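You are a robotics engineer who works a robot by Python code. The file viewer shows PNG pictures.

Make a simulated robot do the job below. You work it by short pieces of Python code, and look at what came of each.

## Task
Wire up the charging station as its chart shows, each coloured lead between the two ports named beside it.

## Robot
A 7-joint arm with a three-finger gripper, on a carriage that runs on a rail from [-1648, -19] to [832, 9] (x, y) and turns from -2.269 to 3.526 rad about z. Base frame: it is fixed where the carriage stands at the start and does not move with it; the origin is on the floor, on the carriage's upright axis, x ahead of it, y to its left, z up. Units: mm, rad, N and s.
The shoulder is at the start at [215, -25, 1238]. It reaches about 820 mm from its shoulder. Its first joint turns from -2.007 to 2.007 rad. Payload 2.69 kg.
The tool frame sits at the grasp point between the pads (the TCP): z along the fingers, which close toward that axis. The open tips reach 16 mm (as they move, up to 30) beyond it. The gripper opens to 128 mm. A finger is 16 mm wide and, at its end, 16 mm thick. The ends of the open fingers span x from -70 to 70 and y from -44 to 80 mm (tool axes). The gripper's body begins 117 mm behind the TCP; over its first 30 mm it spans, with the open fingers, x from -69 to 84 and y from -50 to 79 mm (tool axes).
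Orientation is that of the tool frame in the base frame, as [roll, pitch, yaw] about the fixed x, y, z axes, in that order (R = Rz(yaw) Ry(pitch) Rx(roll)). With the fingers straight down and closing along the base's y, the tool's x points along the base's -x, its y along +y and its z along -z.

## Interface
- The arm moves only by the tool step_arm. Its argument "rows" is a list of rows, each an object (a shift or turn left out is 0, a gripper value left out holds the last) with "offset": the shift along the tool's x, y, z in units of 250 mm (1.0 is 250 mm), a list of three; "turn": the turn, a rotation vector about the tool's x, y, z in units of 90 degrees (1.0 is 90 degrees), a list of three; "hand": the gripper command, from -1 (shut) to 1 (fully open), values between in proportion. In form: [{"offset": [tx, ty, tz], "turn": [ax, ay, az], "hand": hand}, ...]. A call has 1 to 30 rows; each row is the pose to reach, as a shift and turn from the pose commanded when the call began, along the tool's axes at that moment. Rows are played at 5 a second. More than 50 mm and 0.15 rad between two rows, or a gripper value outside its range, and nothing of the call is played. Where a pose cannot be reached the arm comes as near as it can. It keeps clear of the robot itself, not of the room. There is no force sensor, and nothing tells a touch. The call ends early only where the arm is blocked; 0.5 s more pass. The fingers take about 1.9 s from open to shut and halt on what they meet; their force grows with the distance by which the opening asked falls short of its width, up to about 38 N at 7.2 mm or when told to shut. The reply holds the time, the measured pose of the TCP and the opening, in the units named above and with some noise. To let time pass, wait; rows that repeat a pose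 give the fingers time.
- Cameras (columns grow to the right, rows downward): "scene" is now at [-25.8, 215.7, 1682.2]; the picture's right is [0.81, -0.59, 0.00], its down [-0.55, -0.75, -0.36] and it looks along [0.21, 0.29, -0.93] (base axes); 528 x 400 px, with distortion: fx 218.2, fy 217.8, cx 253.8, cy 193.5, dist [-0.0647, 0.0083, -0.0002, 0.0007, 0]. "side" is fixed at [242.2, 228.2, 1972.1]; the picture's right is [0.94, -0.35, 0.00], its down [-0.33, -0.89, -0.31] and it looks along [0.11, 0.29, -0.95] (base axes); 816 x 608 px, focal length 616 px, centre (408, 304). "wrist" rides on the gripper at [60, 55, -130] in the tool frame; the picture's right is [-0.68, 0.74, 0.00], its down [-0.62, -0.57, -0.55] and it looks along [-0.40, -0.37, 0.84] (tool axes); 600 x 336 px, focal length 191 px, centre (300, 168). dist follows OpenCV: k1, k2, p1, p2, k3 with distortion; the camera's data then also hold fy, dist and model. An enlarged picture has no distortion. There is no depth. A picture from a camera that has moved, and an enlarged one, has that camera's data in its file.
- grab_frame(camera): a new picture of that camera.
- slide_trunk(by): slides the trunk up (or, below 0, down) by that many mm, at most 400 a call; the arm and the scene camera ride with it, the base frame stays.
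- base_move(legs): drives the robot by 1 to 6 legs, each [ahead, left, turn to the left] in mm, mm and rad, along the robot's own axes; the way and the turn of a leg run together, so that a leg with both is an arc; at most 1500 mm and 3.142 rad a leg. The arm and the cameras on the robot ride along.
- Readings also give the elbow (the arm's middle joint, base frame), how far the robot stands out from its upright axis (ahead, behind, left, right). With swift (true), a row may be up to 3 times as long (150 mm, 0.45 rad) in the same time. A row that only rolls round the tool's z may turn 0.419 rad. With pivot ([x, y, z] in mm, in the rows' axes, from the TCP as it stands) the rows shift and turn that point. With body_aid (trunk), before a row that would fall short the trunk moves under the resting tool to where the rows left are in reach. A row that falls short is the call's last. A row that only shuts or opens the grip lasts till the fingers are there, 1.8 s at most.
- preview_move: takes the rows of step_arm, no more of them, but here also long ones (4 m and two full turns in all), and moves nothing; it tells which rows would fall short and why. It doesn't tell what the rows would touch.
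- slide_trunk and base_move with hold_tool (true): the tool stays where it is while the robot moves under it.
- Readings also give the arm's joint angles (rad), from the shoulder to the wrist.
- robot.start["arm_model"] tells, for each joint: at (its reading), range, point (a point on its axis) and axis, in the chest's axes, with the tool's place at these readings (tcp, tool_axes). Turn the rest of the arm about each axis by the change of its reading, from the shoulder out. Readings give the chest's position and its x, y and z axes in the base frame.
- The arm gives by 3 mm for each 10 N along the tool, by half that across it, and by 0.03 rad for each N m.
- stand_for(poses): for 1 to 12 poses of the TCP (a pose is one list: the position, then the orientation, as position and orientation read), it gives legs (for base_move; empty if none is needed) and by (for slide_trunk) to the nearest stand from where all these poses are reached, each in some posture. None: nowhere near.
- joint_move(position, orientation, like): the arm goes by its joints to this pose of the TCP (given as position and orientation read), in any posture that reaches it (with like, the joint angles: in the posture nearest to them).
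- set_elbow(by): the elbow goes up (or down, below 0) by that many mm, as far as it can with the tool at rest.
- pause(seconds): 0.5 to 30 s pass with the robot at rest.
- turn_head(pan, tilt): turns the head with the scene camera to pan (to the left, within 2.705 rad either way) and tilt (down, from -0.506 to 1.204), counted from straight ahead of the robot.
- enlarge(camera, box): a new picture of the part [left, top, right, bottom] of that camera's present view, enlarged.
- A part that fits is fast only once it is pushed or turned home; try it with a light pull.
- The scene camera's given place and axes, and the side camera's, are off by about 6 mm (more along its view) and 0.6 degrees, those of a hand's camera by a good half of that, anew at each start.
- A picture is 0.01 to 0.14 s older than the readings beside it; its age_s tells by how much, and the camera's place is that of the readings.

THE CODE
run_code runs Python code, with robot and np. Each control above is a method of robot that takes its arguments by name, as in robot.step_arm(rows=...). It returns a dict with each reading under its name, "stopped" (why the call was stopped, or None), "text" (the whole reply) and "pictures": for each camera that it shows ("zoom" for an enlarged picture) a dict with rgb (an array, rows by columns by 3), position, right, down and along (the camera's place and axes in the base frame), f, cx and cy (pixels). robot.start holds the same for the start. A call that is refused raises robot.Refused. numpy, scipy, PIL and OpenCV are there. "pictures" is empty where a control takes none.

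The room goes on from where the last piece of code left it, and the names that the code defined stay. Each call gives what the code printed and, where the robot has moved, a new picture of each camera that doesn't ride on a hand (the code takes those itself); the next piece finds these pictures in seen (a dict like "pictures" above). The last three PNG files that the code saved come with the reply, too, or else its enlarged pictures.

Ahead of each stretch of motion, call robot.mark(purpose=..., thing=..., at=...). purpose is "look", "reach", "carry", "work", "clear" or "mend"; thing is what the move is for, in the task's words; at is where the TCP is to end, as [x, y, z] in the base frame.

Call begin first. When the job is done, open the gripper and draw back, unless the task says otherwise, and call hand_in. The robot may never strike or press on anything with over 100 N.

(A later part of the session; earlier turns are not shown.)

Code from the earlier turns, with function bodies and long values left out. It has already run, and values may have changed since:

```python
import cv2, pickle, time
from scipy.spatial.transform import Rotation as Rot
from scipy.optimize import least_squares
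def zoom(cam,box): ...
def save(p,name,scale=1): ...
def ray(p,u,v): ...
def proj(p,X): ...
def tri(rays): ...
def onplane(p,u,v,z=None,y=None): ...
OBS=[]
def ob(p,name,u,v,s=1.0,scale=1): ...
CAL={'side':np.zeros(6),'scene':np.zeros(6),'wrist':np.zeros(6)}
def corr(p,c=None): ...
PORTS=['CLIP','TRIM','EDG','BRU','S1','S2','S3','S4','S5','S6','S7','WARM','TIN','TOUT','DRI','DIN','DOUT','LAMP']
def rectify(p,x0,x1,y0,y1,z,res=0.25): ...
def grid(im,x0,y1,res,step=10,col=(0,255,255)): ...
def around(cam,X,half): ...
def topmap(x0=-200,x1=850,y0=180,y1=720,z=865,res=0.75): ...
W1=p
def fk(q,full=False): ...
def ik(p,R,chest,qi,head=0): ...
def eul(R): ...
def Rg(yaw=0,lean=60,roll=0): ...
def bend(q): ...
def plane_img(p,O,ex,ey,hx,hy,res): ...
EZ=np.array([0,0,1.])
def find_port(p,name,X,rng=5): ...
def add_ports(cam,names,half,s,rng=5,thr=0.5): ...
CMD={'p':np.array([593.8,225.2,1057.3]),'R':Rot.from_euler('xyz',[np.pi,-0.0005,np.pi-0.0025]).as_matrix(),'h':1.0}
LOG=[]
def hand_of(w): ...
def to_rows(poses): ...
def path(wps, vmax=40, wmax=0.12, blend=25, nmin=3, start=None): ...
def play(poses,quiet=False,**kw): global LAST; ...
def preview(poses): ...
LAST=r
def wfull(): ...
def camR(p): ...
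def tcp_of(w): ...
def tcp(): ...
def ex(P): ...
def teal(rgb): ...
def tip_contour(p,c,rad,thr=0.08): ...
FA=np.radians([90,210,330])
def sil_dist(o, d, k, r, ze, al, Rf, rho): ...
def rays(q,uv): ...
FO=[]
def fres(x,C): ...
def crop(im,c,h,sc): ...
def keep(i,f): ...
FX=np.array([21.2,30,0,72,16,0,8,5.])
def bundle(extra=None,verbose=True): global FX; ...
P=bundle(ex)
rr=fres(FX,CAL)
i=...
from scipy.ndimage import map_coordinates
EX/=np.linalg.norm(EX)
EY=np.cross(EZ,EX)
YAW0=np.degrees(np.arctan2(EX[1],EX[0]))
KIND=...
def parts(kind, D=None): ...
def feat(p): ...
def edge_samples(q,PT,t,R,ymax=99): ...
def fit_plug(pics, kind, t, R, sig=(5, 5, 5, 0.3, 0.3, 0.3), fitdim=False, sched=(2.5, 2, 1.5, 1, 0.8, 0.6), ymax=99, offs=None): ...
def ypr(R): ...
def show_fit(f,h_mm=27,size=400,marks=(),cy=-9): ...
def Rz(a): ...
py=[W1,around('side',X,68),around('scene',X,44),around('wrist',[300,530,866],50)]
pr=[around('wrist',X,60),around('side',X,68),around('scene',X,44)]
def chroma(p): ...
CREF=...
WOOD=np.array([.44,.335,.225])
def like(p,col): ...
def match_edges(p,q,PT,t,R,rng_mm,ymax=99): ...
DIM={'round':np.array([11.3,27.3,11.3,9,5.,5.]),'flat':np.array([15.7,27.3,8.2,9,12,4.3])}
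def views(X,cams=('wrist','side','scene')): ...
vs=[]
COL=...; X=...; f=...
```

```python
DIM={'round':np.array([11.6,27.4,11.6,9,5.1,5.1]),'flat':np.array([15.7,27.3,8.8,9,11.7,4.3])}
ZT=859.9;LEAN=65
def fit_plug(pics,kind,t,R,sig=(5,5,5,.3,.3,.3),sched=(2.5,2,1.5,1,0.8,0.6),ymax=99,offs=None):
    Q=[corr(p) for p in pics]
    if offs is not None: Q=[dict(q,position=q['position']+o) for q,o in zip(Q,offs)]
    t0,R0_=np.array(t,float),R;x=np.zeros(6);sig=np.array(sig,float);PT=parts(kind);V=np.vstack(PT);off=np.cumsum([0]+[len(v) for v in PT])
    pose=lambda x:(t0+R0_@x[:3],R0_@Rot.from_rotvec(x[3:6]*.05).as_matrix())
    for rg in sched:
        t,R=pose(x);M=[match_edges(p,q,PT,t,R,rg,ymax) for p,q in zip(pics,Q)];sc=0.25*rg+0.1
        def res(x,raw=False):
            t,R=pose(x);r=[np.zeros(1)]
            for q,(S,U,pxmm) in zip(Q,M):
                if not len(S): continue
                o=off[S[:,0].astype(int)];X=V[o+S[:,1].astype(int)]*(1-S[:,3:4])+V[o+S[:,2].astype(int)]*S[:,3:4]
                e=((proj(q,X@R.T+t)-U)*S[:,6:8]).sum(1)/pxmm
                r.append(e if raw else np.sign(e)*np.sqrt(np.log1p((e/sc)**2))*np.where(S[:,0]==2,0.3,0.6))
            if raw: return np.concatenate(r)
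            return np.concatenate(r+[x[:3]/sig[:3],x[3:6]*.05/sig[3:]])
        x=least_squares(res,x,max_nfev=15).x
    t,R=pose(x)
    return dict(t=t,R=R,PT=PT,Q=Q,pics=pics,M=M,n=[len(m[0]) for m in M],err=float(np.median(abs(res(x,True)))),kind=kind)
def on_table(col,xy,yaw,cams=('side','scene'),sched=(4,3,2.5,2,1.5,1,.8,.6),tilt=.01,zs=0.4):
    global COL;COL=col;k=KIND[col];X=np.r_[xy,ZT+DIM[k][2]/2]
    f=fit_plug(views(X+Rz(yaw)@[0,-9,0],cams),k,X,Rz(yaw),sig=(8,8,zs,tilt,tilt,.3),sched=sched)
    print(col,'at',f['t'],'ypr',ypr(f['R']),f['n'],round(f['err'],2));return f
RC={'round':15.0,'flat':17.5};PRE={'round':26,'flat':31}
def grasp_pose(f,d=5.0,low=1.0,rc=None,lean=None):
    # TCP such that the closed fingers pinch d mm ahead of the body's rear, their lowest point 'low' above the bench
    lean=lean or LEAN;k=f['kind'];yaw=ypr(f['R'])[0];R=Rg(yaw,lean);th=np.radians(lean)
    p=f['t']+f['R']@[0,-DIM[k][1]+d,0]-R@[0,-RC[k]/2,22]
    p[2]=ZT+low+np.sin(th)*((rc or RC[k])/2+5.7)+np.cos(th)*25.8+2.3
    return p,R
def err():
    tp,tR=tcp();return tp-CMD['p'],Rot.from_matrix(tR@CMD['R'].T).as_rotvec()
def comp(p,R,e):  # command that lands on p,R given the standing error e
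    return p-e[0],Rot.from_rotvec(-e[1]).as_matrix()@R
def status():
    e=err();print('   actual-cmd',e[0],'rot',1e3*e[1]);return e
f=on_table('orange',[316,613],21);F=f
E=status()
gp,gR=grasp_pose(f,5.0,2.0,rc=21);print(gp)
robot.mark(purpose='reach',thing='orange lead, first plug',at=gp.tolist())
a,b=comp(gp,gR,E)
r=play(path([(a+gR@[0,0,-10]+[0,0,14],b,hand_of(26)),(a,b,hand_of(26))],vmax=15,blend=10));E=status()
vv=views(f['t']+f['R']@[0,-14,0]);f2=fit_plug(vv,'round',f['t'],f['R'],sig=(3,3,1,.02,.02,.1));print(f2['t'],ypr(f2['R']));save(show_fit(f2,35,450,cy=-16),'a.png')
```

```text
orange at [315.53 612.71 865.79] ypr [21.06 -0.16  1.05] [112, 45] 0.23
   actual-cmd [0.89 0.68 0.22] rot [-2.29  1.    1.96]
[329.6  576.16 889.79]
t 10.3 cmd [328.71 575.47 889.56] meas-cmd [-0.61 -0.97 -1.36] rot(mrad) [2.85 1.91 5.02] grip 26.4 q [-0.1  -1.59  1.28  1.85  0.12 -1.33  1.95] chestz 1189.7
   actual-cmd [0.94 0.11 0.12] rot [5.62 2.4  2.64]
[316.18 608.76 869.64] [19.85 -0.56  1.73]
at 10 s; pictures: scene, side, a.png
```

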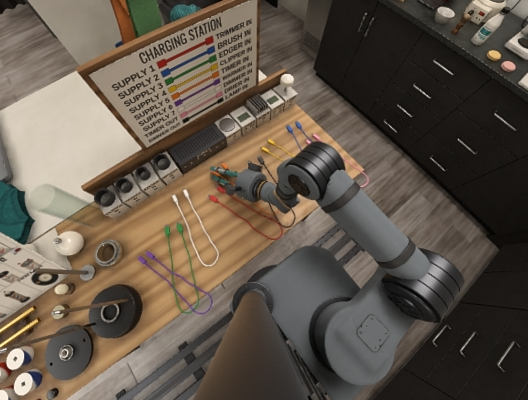

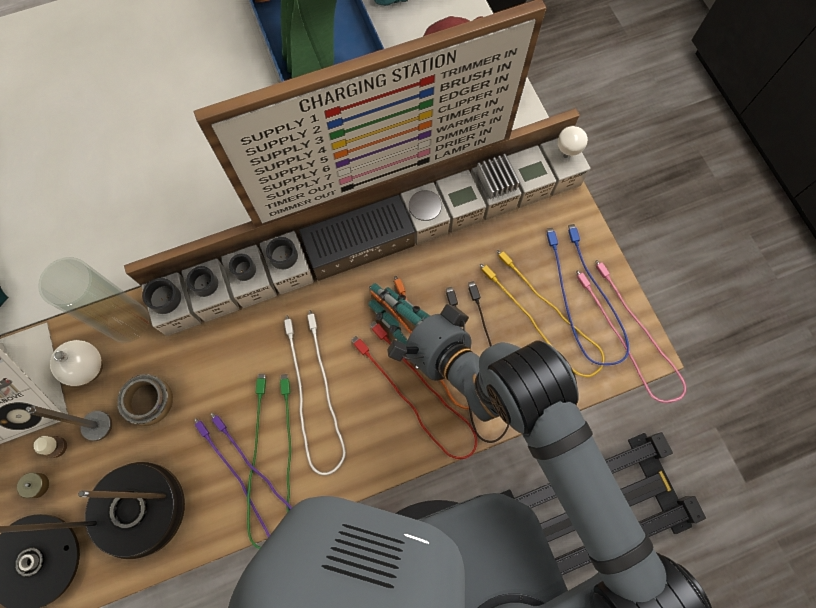

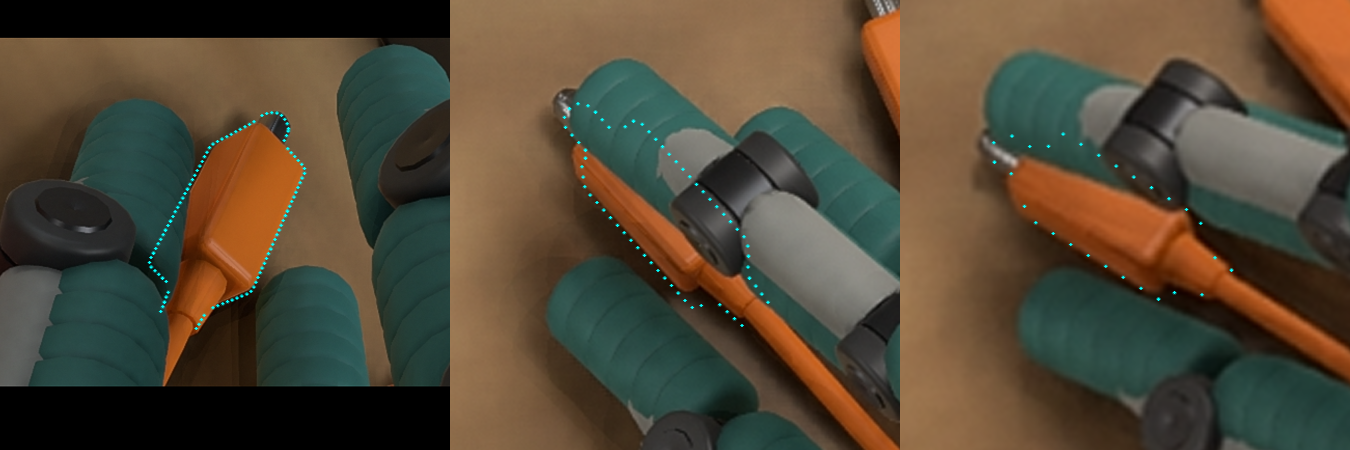

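```python
def overlay(pics,kind,t,R,**kw):
    Q=[corr(p) for p in pics];M=[(0,0,q['f']/((t-q['position'])@q['along'])) for q in Q]
    return show_fit(dict(t=t,R=R,PT=parts(kind),Q=Q,pics=pics,M=M),**kw)
tp,tR=tcp();mk=[tp+tR@[21*np.cos(a),21*np.sin(a),z] for a in FA for z in (22,27.6)]
save(overlay(vv,'round',F['t'],F['R'],h_mm=35,size=450,cy=-16,marks=mk),'a.png')
print(tR.T@(F['t']+F['R']@[0,-27.4,0]-tp))
```

```text
[ -0.14 -16.55  21.11]
at 10 s; pictures: a.png
```

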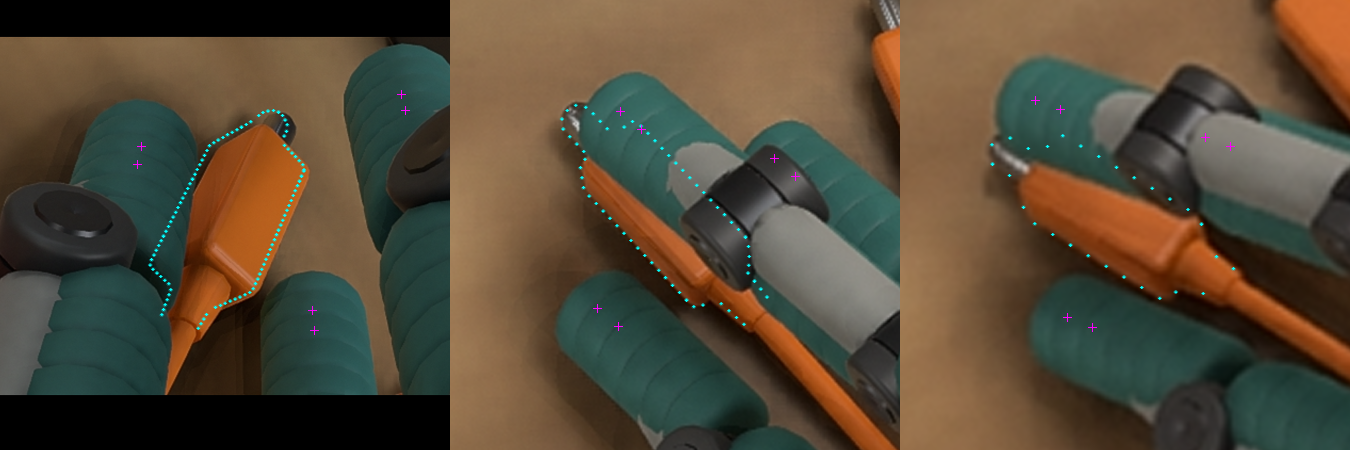

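```python
def close_rows(kind,dz,w_end):
    p,R=CMD['p'],CMD['R'];w0_=PRE[kind];wc=2*(RC[kind]-8)
    return [(p-[0,0,dz*0.35],R,hand_of((w0_+wc)/2+1)),(p-[0,0,dz*0.85],R,hand_of(wc)),(p-[0,0,dz],R,hand_of(w_end))]
r=play(close_rows('round',3.5,8));E=status()
vv=views(f['t']+f['R']@[0,-14,0]);save(overlay(vv,'round',F['t'],F['R'],h_mm=35,size=450,cy=-16),'a.png')
for L in LOG:
    t,R=fk(L['q']);tc,Rc=tcp_of(L['cam']);Rb=Rz(np.degrees(-0.0037))
    print('fk-cmd',Rb@t+[242,2.5,1189.5]-L['cp'],1e3*Rot.from_matrix(Rb@R@L['cR'].T).as_rotvec(),'| cam',tc-L['cp'],1e3*Rot.from_matrix(Rc@L['cR'].T).as_rotvec(),'| read',L['p']-L['cp'],1e3*Rot.from_matrix(L['R']@L['cR'].T).as_rotvec())
```

```text
t 15.9 cmd [328.71 575.47 886.06] meas-cmd [-1.51 -0.17  2.04] rot(mrad) [6.58 3.35 4.02] grip 14.3 q [-0.1  -1.59  1.29  1.84  0.12 -1.34  1.95] chestz 1189.6
   actual-cmd [-0.08  0.07  1.3 ] rot [8.   1.55 3.58]
fk-cmd [-0.24  0.06 -0.54] [-2.5   2.23  2.46] | cam [0.89 0.68 0.22] [-2.29  1.    1.96] | read [ 0.8 -0.1 -0.5] [-2.79 -0.05  1.62]
fk-cmd [-0.14 -0.44 -1.2 ] [3.12 2.6  2.84] | cam [0.94 0.11 0.12] [5.62 2.4  2.64] | read [-0.61 -0.97 -1.36] [2.85 1.91 5.02]
fk-cmd [-0.86 -0.93 -0.54] [4.56 3.76 5.5 ] | cam [-0.08  0.07  1.3 ] [8.   1.55 3.58] | read [-1.51 -0.17  2.04] [6.58 3.35 4.02]
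at 17 s; pictures: scene, side, a.png
```

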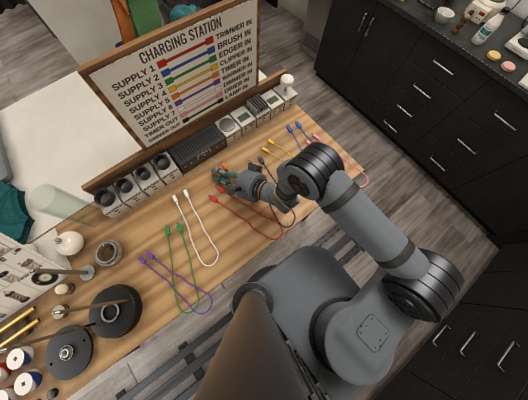

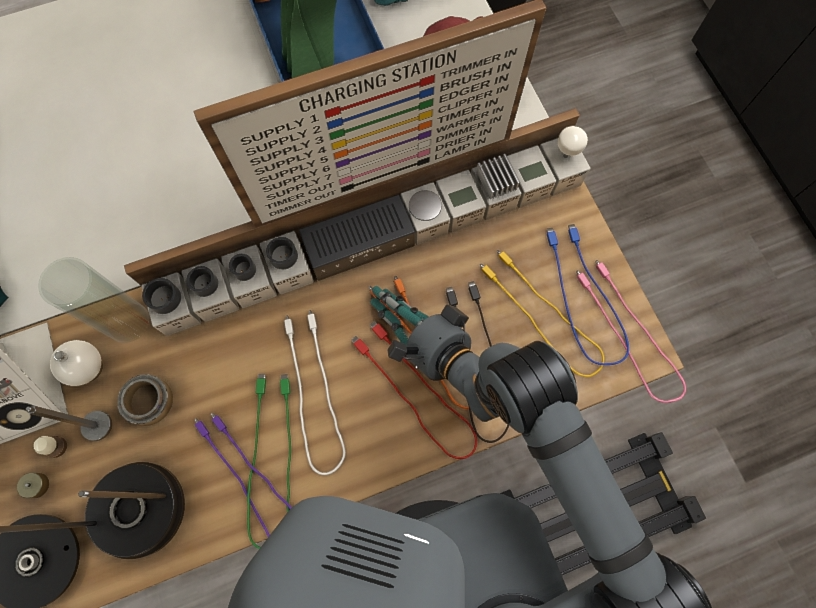

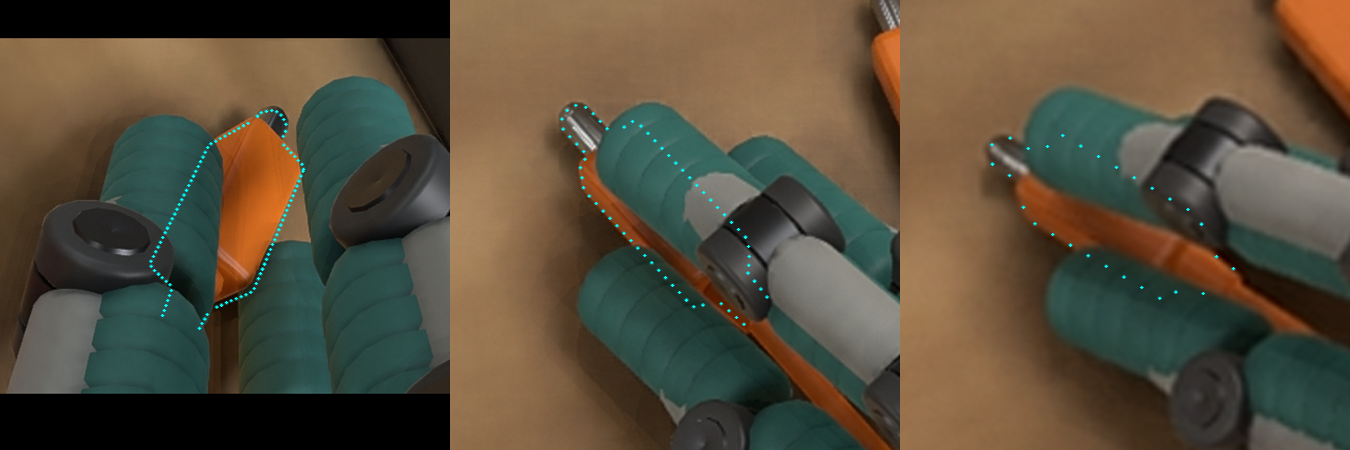

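```python
def set_held(t,R):
    global HELD
    tp,tR=tcp();HELD=(tR.T@(t-tp),tR.T@R);print('held: t',HELD[0],'ypr in nominal grip',ypr(Rg(0,LEAN)@HELD[1]))
def tool_for(t,R):
    tR=R@HELD[1].T;return t-tR@HELD[0],tR
def port_pose(name,gap,yaw=0,pitch=0,roll=0):
    # plug pose with its tip 'gap' mm in front of the port
    R=Rz(YAW0+yaw)@Rot.from_euler('XY',[pitch,roll],degrees=True).as_matrix();return P[name]-EY*gap-R@[0,9,0],R
set_held(F['t'],F['R'])
gp,gR=tool_for(*port_pose('S5',7))
robot.mark(purpose='carry',thing='orange lead, plug to SUPPLY 5',at=gp.tolist())
h=CMD['h'];E0=(np.array([.7,.3,.2]),np.array([.003,.002,.002]));a,b=comp(gp,gR,E0)
r=play(path([(CMD['p']+[0,0,24],CMD['R'],h),(a-EY*12+[0,0,4],b,h),(a,b,h)],vmax=16,blend=10));E=status()
def held_now():
    tp,tR=tcp();return tp+tR@HELD[0],tR@HELD[1]
t,R=held_now();vv=views(t+R@[0,2,0]);save(overlay(vv,'round',t,R,h_mm=27,size=450,cy=2,marks=[P['S5']]),'a.png')
```

```text
held: t [-1.12 -3.37 44.78] ypr in nominal grip [-0.09 -0.73  1.24]
t 21.1 cmd [350.46 612.84 907.14] meas-cmd [1.04 1.16 0.06] rot(mrad) [0.48 2.59 0.43] grip 14.3 q [-0.18 -1.71  1.24  1.79  0.66 -1.21  1.84] chestz 1189.6
   actual-cmd [-0.3   1.19 -0.55] rot [-0.84  0.38  2.61]
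at 22 s; pictures: scene, side, a.png
```

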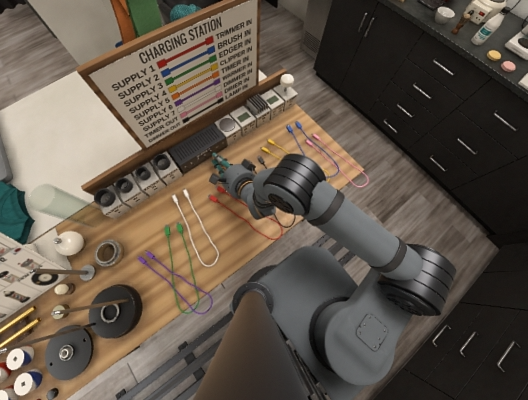

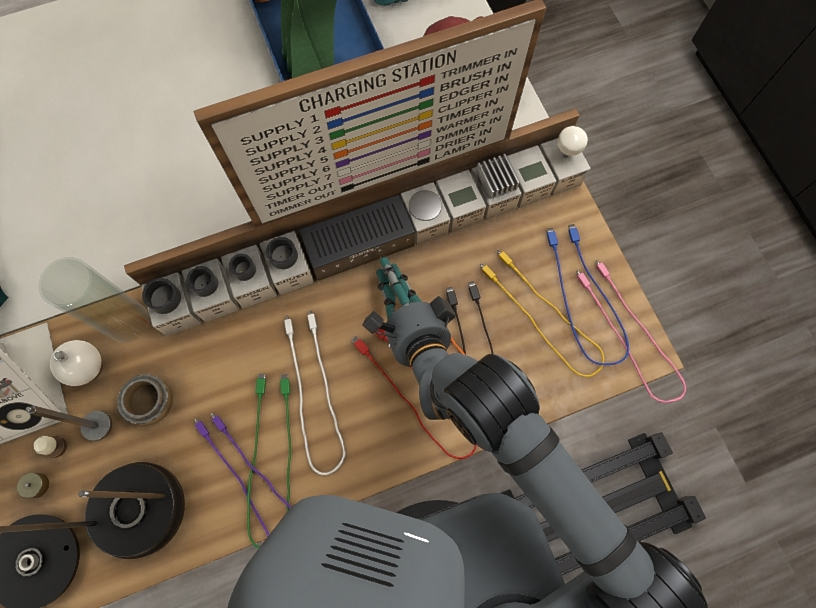

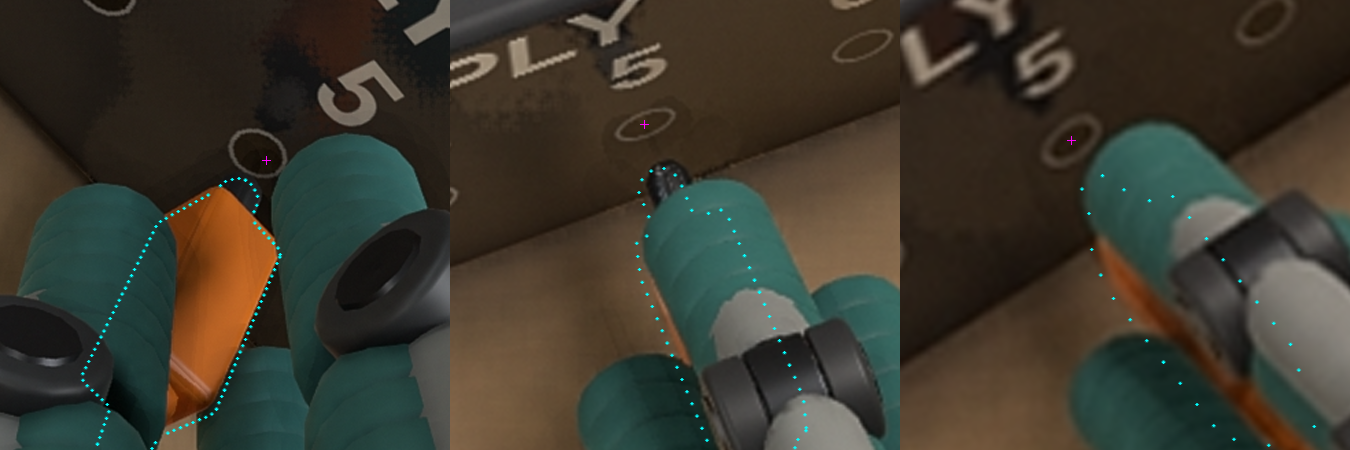

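```python
def corr(p,c=None):
    c=CAL[p['cam']] if c is None else c
    R=camR(p);R2=R@Rot.from_rotvec(c[3:]).as_matrix();o=p['position']+R@c[:3]
    if 'fix' in p:
        cen,x=p['fix'];D=Rot.from_rotvec(x[3:]).as_matrix();o=cen+D@(o-cen)+x[:3];R2=D@R2
    return dict(position=o,right=R2[:,0],down=R2[:,1],along=R2[:,2],f=p['f'],cx=p['cx'],cy=p['cy'])
USED=set()
def fix_cam(cam,near,nmax=6,rng=3.5,pri=(0.8,0.003),verbose=True):
    # correct this moment's camera pose by the free ports it sees
    b=robot.grab_frame(camera=cam)['pictures'][cam];b['cam']=cam;q=corr(b);got=[]
    for n in sorted(PORTS,key=lambda n:abs(P[n][0]-near[0])):
        if n in USED or abs(P[n][0]-near[0])>330: continue
        u=proj(q,P[n]);H,W_=b['rgb'].shape[:2]
        if (P[n]-q['position'])@q['along']<20 or not(8<u[0]<W_-8 and 8<u[1]<H-8): continue
        p=around(cam,P[n],{'wrist':50,'side':68,'scene':44}[cam]);uv,sc,vis,d=find_port(p,n,P[n],rng)
        if sc>(0.68 if n[0]=='S' else 0.88) and max(abs(d[0]),abs(d[1]))<rng-0.15: got.append((p,n,uv,sc))
        if len(got)>=nmax: break
    cen=tcp()[0] if cam=='wrist' else np.array(near)
    def res(x):
        r=[]
        for p,n,uv,sc in got:
            q=corr(dict(p,fix=(cen,x*[1,1,1,1e-3,1e-3,1e-3])));r+=list((proj(q,P[n])-uv)/(q['f']/((P[n]-q['position'])@q['along']))/0.12)
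        return np.r_[r,x[:3]/pri[0],x[3:]*1e-3/pri[1]]
    s=least_squares(res,np.zeros(6))
    if verbose: print(cam,'fix',s.x,[(g[1],round(g[3],2)) for g in got],'res',np.round(np.abs(s.fun[:-6]).max()*0.12,2) if got else None)
    return (cen,s.x*[1,1,1,1e-3,1e-3,1e-3]),got
def tcp_fixed(fx):
    tp,tR=tcp();cen,x=fx;D=Rot.from_rotvec(x[3:]).as_matrix();return cen+D@(tp-cen)+x[:3],D@tR
def measure(col,name,sig=(.7,1.2,1.5,.05,.02,.025),sched=(2,1.5,1,.8,.6,.5),cams=('wrist','side','scene'),guess=None,show=True,upd=True,size=450):
    global COL,HELD,FIT,TPF
    COL=col;fx={c:fix_cam(c,P[name],nmax=6 if c=='wrist' else 3,pri=(0.8,0.003) if c=='wrist' else (1.5,0.0005),verbose=c=='wrist')[0] for c in cams}
    tp,tR=tcp_fixed(fx['wrist']);TPF=(tp,tR);t,R=guess or (tp+tR@HELD[0],tR@HELD[1])
    vv=views(t+R@[0,-2,0],cams)
    for p in vv:
        p['fix']=fx[p['cam']];F_,fm=feat(p);q=corr(p);m=fm.copy()
        if p['cam']!='wrist':   # everything of the hand behind the finger tips
            rc=LAST['grip_width']/2+8
            for a in FA:
                V=np.array([tp+tR@[(rc+s*0)*np.cos(a)+w*np.cos(b),rc*np.sin(a)+w*np.sin(b),z] for s in (0,) for z,w in ((20,8),(-5,12),(-60,14)) for b in np.linspace(0,6.28,12)])
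                if a==FA[0] or (a==FA[2])==(q['position'][0]<tp[0]): cv2.fillConvexPoly(m,cv2.convexHull(proj(q,V).astype(np.int32)),1)
        p['fmask']=m
    f=fit_plug(vv,KIND[col],t,R,sig=sig,sched=sched);FIT=f
    tip=f['t']+f['R']@[0,9,0];d=tip-P[name]
    print('tip-port (x,y,z)',np.array([d@EX,d@EY,d[2]]),'ypr',ypr(Rz(-YAW0)@f['R']),f['n'],round(f['err'],2),'| in hand',tR.T@(f['t']-tp),ypr(Rg(0,LEAN)@tR.T@f['R']),'| tcp-cmd',tp-CMD['p'])
    if upd: HELD=(tR.T@(f['t']-tp),tR.T@f['R'])
    if show: save(show_fit(f,20,size,marks=[P[name]],cy=2),'a.png')
    return f
f=measure('orange','S5')
```

```text
wrist fix [ 1.17 -0.55  0.73  0.39  1.   -1.54] [('S5', 0.75), ('S4', 0.88), ('S3', 0.86), ('S2', 0.85), ('S1', 0.85)] res 0.06
tip-port (x,y,z) [-0.28 -6.15  0.73] ypr [-0.58 -0.27  0.09] [78, 11, 6] 0.08 | in hand [-0.6  -2.32 44.89] [-0.64 -0.82  1.35] | tcp-cmd [0.82 0.69 0.2 ]
at 30 s; pictures: a.png
```

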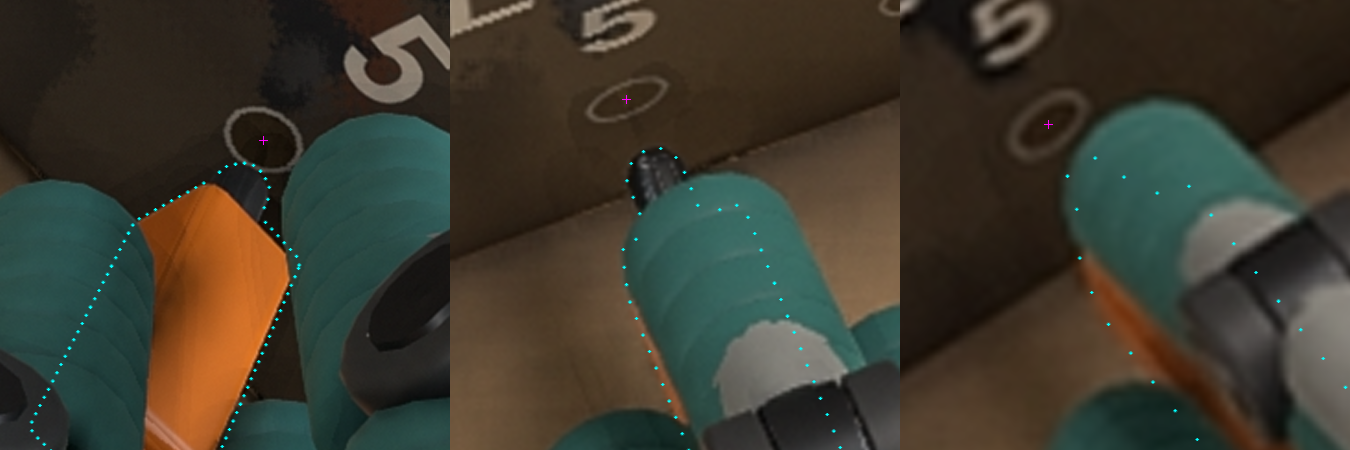

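```python
def push_rows(name,depth,f=None,gain=1.0,step=4.0):
    # line the tip up, then go in to 'depth' (9 is flush)
    f=f or FIT;tip=f['t']+f['R']@[0,9,0];d=P[name]-tip;lat=(d-EY*(d@EY))*gain;gap=d@EY;p0=CMD['p'];L=gap+depth
    n=max(3,int(np.ceil(L/step)));out=[]
    for i in range(1,n+1):
        s=L*i/n;out.append((p0+EY*s+lat*min(1,i/1.0 if gap<8 else i/2.0),CMD['R'],CMD['h']))
    return out
pp=push_rows('S5',10.5,gain=0.7)
robot.mark(purpose='work',thing='orange lead, press plug into SUPPLY 5',at=pp[-1][0].tolist())
r=play(pp);USED.add('S5')
f=measure('orange','S5')
```

```text
t 31.7 cmd [350.5  629.49 906.62] meas-cmd [ 1.   -5.49 -0.62] rot(mrad) [-7.51  1.51  2.25] grip 14.3 q [-0.21 -1.67  1.24  1.75  0.65 -1.17  1.81] chestz 1190.0
wrist fix [-0.77  0.84  1.13  0.95 -1.06  2.37] [('S4', 0.84), ('S3', 0.82), ('S2', 0.82), ('S1', 0.82)] res 0.08
tip-port (x,y,z) [-0.19  5.15  0.96] ypr [-0.47  2.1   0.44] [53, 5, 6] 0.04 | in hand [-0.76 -1.37 45.08] [-0.58  1.85  1.77] | tcp-cmd [ 0.63 -5.12 -0.01]
at 38 s; pictures: scene, side, a.png
```

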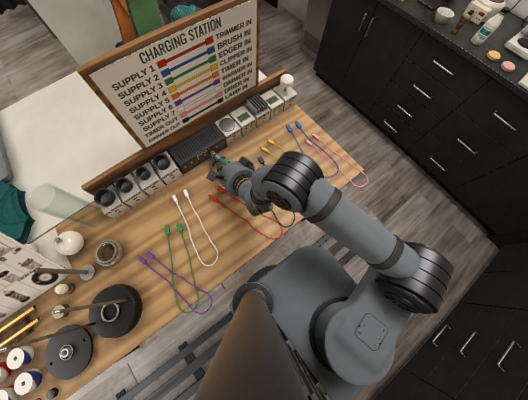

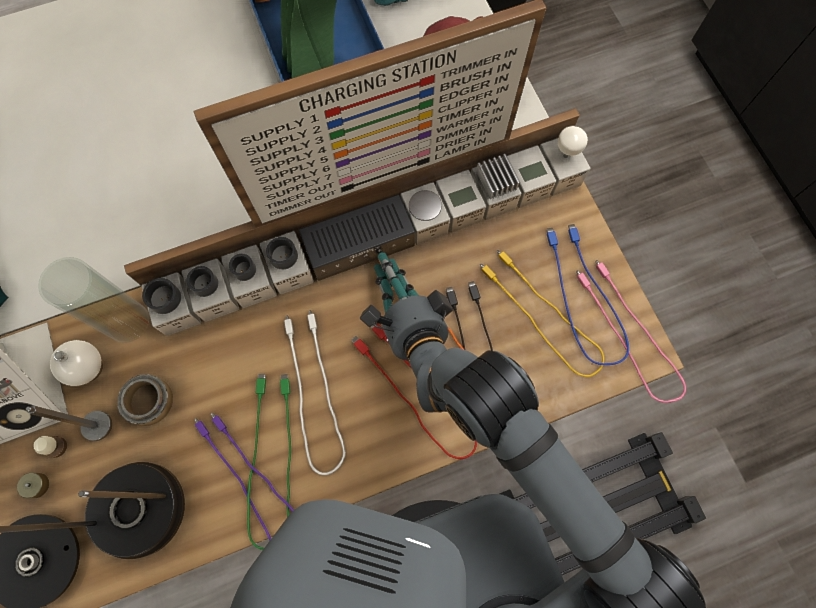

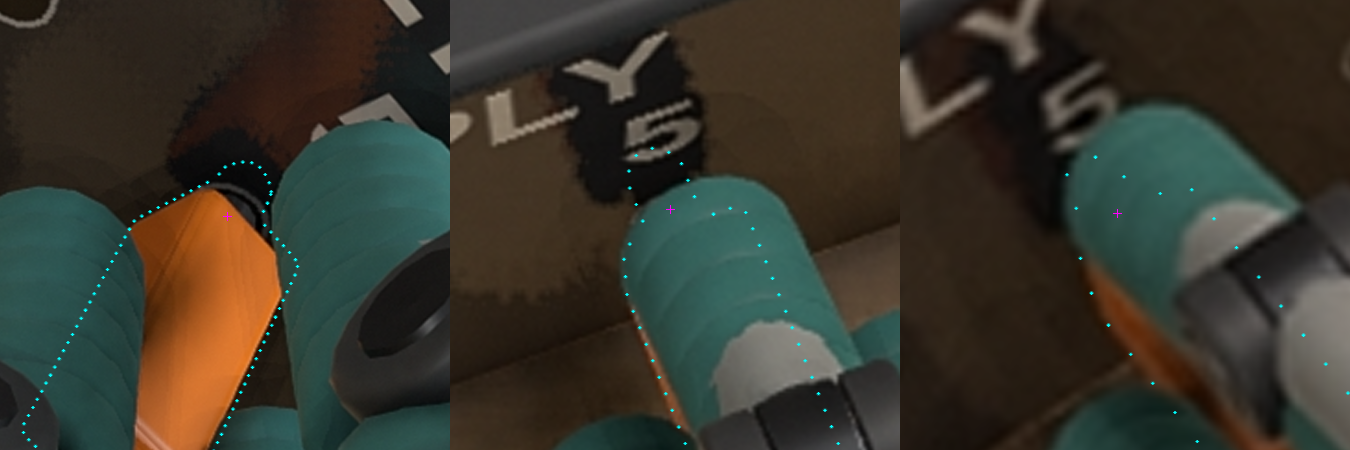

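```python
def bright(im,g=0.55): return (255*(im/255.)**g).astype(np.uint8)
def closeup(p,X,h_mm,size=600,g=0.6):
    q=corr(p);c=proj(q,X);px=q['f']/((X-q['position'])@q['along']);h=h_mm*px;sc=size/2/h
    return bright(cv2.resize(crop(p['rgb'],c,h,sc),(size,size)),g),lambda Y:(proj(q,Y)-c)*sc+size/2-.5
im,m=closeup(f['pics'][0],P['S5']-EY*6,14,640);im2=im.copy()
for dep,colr in((5,(0,255,255)),(7,(255,255,0)),(9,(255,0,255))):
    o=P['S5']+EY*(dep-9)
    C=np.array([o+EX*a*5.4+EZ*b*5.4 for a,b in((-1,-1),(-1,1),(1,1),(1,-1))]);cv2.polylines(im2,[m(C).astype(np.int32)],True,colr,1,cv2.LINE_AA)
a_=np.linspace(0,6.29,40);cv2.polylines(im2,[m(P['S5']+3.45*(np.outer(np.cos(a_),EX)+np.outer(np.sin(a_),EZ))).astype(np.int32)],True,(0,255,0),1,cv2.LINE_AA)
save(np.hstack([im,im2]),'a.png')
```

```text
at 38 s; pictures: a.png
```

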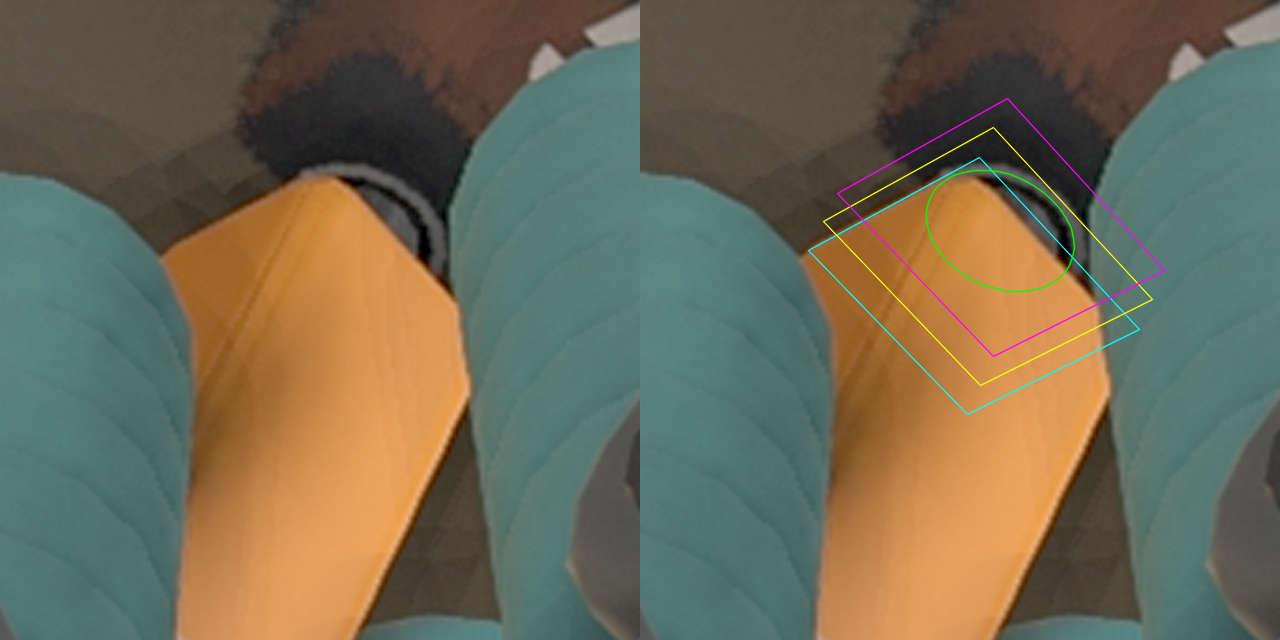

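```python
p0=CMD['p'].copy()
r=play([(p0+EY*s,CMD['R'],CMD['h']) for s in (2,4)])
def depth_view(name,kind,size=640,deps=(5,7,9),h=14):
    fx,_=fix_cam('wrist',P[name],verbose=False);p=around('wrist',P[name]-EY*6,50);p['fix']=fx;tp,tR=tcp_fixed(fx)
    print('tcp-port',np.array([(tp-P[name])@EX,(tp-P[name])@EY,tp[2]-P[name][2]]),'tcp-cmd',tp-CMD['p'])
    im,m=closeup(p,P[name]-EY*6,h,size);im2=im.copy();W_,H=DIM[kind][0]/2-.3,DIM[kind][2]/2-.3
    for dep,colr in zip(deps,((0,255,255),(255,255,0),(255,0,255))):
        o=P[name]+EY*(dep-9.3);C=np.array([o+EX*a*W_+EZ*b*H for a,b in((-1,-1),(-1,1),(1,1))]);cv2.polylines(im2,[m(C).astype(np.int32)],False,colr,1,cv2.LINE_AA)
    return im,im2
save(np.hstack(depth_view('S5','round')),'a.png')
```

```text
t 40.5 cmd [350.46 633.49 906.62] meas-cmd [-0.06 -5.09 -0.32] rot(mrad) [-7.51  1.51  2.25] grip 14.3 q [-0.22 -1.65  1.25  1.74  0.64 -1.16  1.81] chestz 1189.9
tcp-port [ -1.38 -39.93  20.8 ] tcp-cmd [ 0.69 -4.84  0.05]
at 44 s; pictures: scene, side, a.png
```

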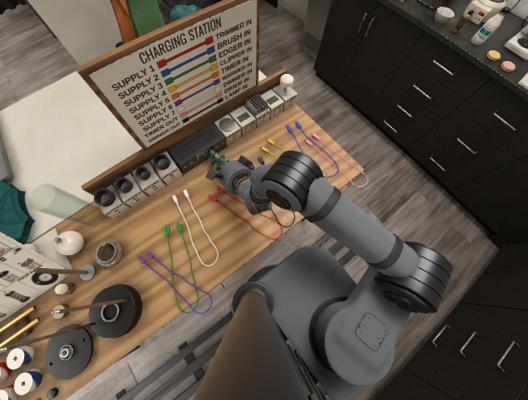

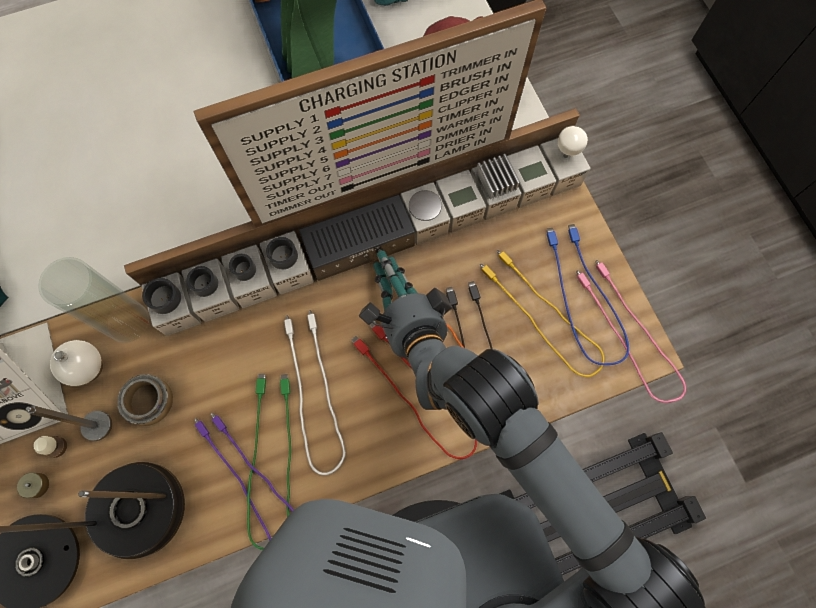

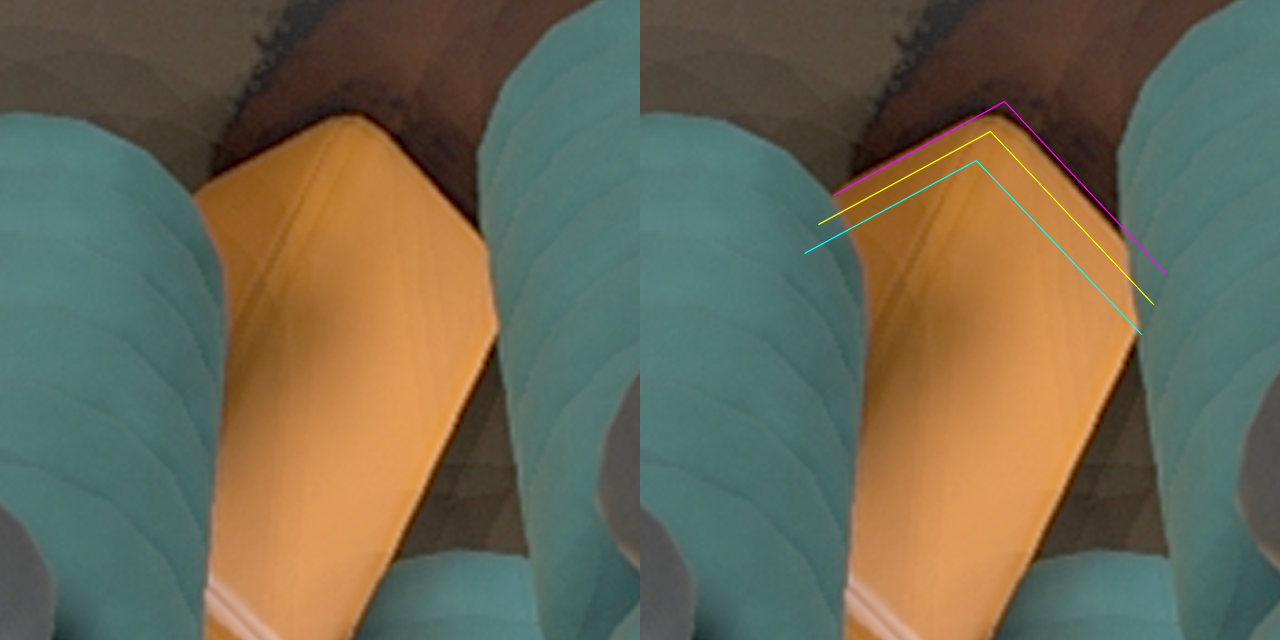

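```python
p0=CMD['p'].copy()
r=play([(p0+EY*2,CMD['R'],CMD['h'])]);A_=depth_view('S5','round',450)[1]
robot.mark(purpose='work',thing='orange lead, light pull at SUPPLY 5',at=(p0-EY*7).tolist())
r=play([(p0+EY*s,CMD['R'],CMD['h']) for s in (-3,-7)]);B_=depth_view('S5','round',450)[1]
save(np.hstack([A_,B_]),'a.png')
```

```text
t 46.4 cmd [350.44 635.49 906.62] meas-cmd [-0.04 -6.99 -0.22] rot(mrad) [-9.51  1.48  2.21] grip 14.3 q [-0.23 -1.65  1.25  1.74  0.64 -1.15  1.8 ] chestz 1190.3
tcp-port [ -1.44 -39.99  21.  ] tcp-cmd [ 0.65 -6.91  0.25]
t 50.8 cmd [350.53 626.49 906.62] meas-cmd [-0.03  1.81 -0.52] rot(mrad) [-1.52  2.57  1.39] grip 14.3 q [-0.21 -1.66  1.25  1.74  0.64 -1.17  1.81] chestz 1189.9
tcp-port [ -1.08 -40.08  20.53] tcp-cmd [ 0.93  2.01 -0.21]
at 54 s; pictures: scene, side, a.png
```

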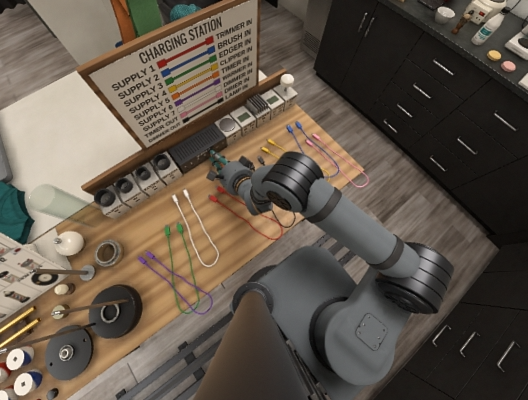

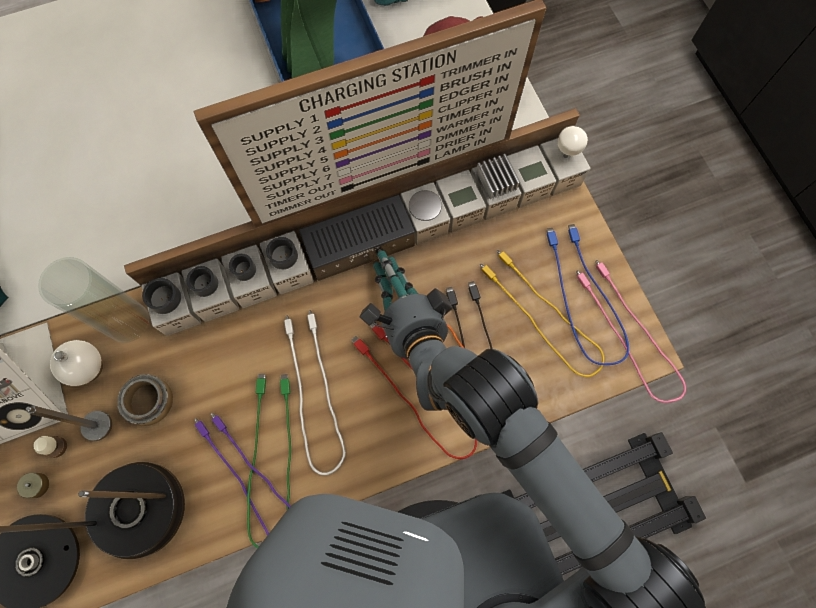

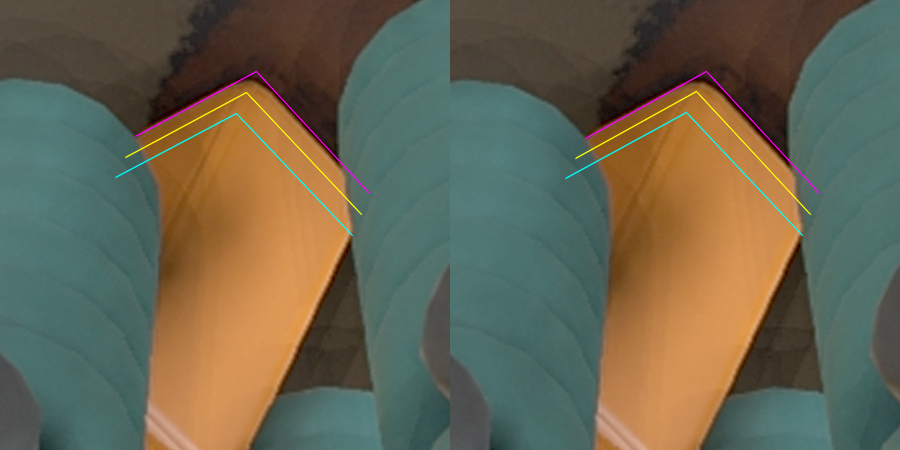

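```python
def release_rows(w,relax=1.4):
    p=CMD['p']+EY*relax;return [(p,CMD['R'],hand_of(w))]*2
hov=np.array([372,535,935.])
robot.mark(purpose='clear',thing='orange lead, plug in SUPPLY 5',at=hov.tolist())
pp=release_rows(26);st=pp[-1]
pp+=path([(st[0]+[0,-10,22],st[1],st[2]),(hov,Rg(0,LEAN),hand_of(26))],vmax=25,blend=12,start=st)
r=play(pp)
save(around('side',[365,600,866],68),'a.png');save(wfull(),'b.png',2)
```

```text
t 57.0 cmd [372. 535. 935.] meas-cmd [ 0.7  0.2 -0.1] rot(mrad) [2.12 2.   4.59] grip 25.5 q [ 0.04 -1.9   1.1   2.08  0.68 -1.39  1.98] chestz 1187.4
at 57 s; pictures: scene, side, a.png, b.png
```

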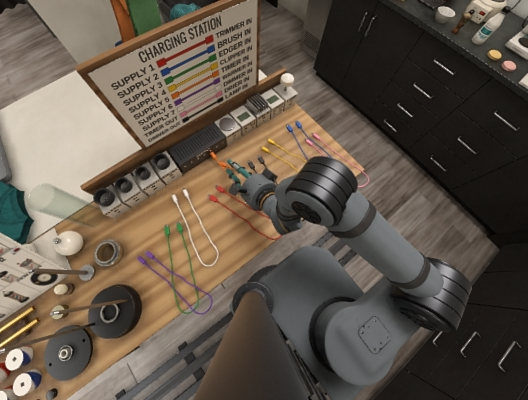

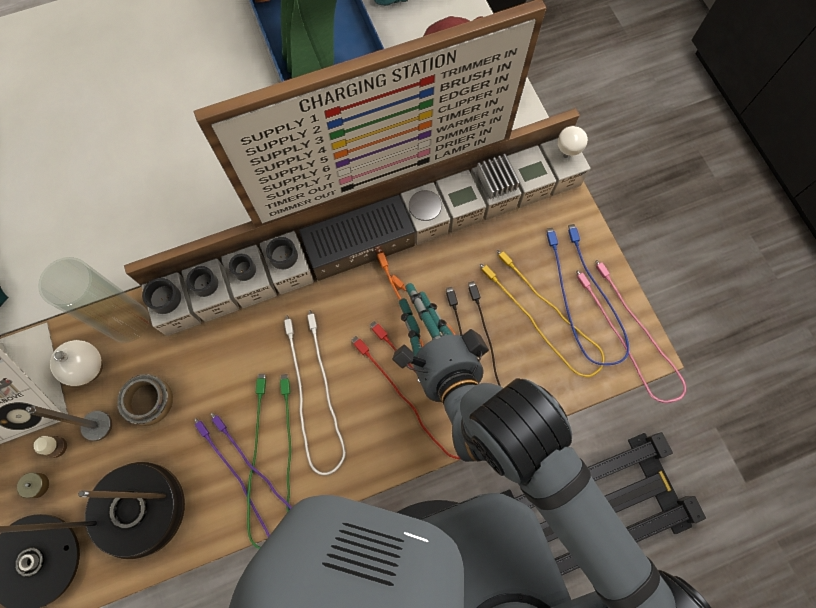

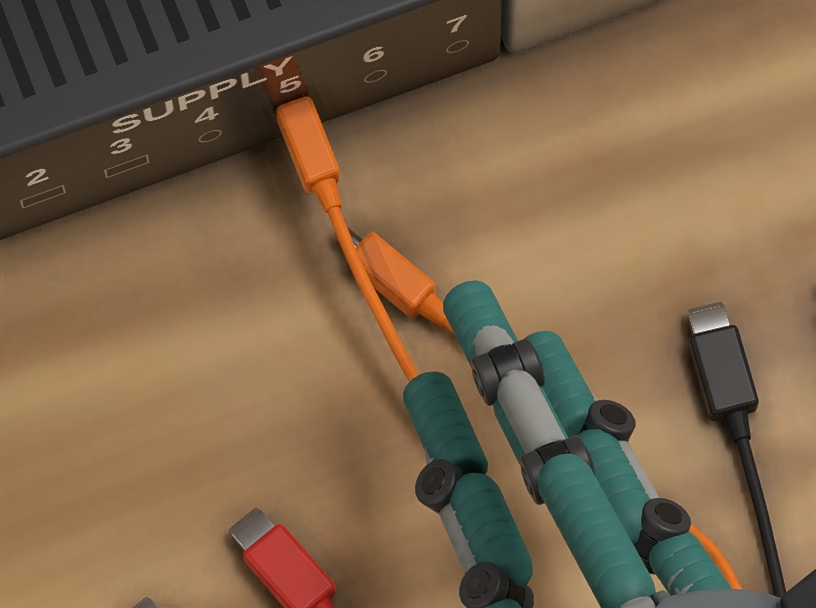

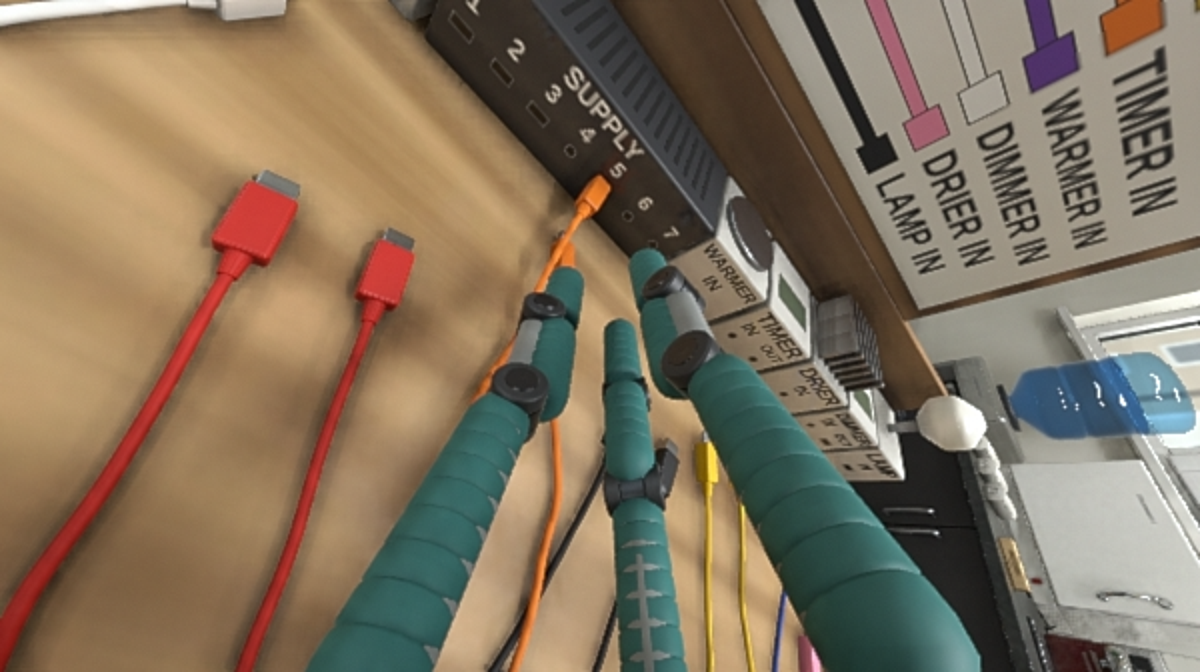

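```python
p=around('side',[365,600,866],68)
save(grid(rectify(p,320,420,550,670,868,0.15),320,670,0.15),'b.png')
f=on_table('orange',[362,612],25,cams=('side','scene'),tilt=0.5,zs=1.5);save(show_fit(f,35,500),'a.png')
```

```text
orange at [359.72 618.56 865.86] ypr [26.36 -2.57  6.36] [53, 26] 0.04
at 57 s; pictures: b.png, a.png
```

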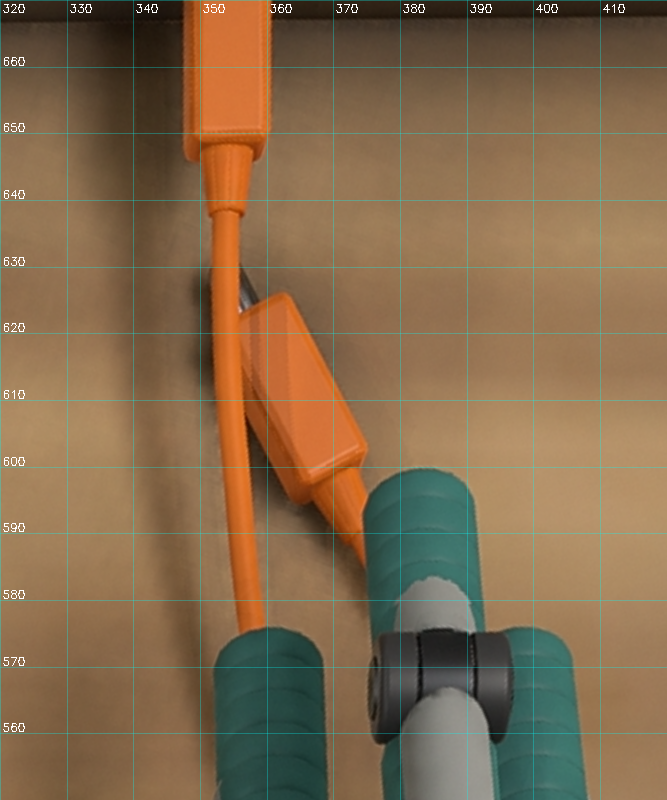

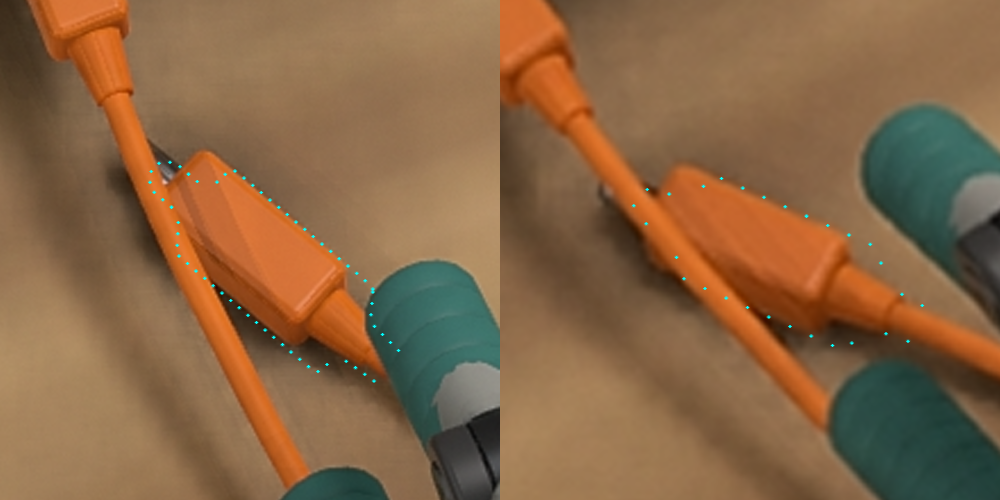

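```python
f=on_table('orange',[357.5,623],26,sched=(2,1.5,1,.8,.6));F=f;A_=show_fit(f,30,300)
E0=(np.array([.8,.6,.1]),np.array([.001,.002,.003]))
gp,gR=grasp_pose(f,5.0,2.0,rc=21);a,b=comp(gp,gR,E0);back=-F['R'][:,1]*[1,1,0]
robot.mark(purpose='reach',thing='orange lead, second plug',at=gp.tolist())
h=hand_of(26)
r=play(path([(a+back*50+[0,0,22],b,h),(a+back*42+[0,0,2],b,h),(a,b,h)],vmax=18,blend=10))
vv=views(F['t']+F['R']@[0,-14,0]);save(overlay(vv,'round',F['t'],F['R'],h_mm=35,size=450,cy=-16),'a.png');save(A_,'b.png')
```

```text
orange at [357.43 623.35 865.79] ypr [27.23 -0.01  0.48] [77, 38] 0.18
t 59.7 cmd [374.56 587.93 889.69] meas-cmd [-1.06  0.17 -0.19] rot(mrad) [ 0.21  3.84 -2.74] grip 25.5 q [-0.12 -1.36  1.28  1.77 -0.24 -1.24  1.97] chestz 1187.4
at 60 s; pictures: scene, side, a.png, b.png
```

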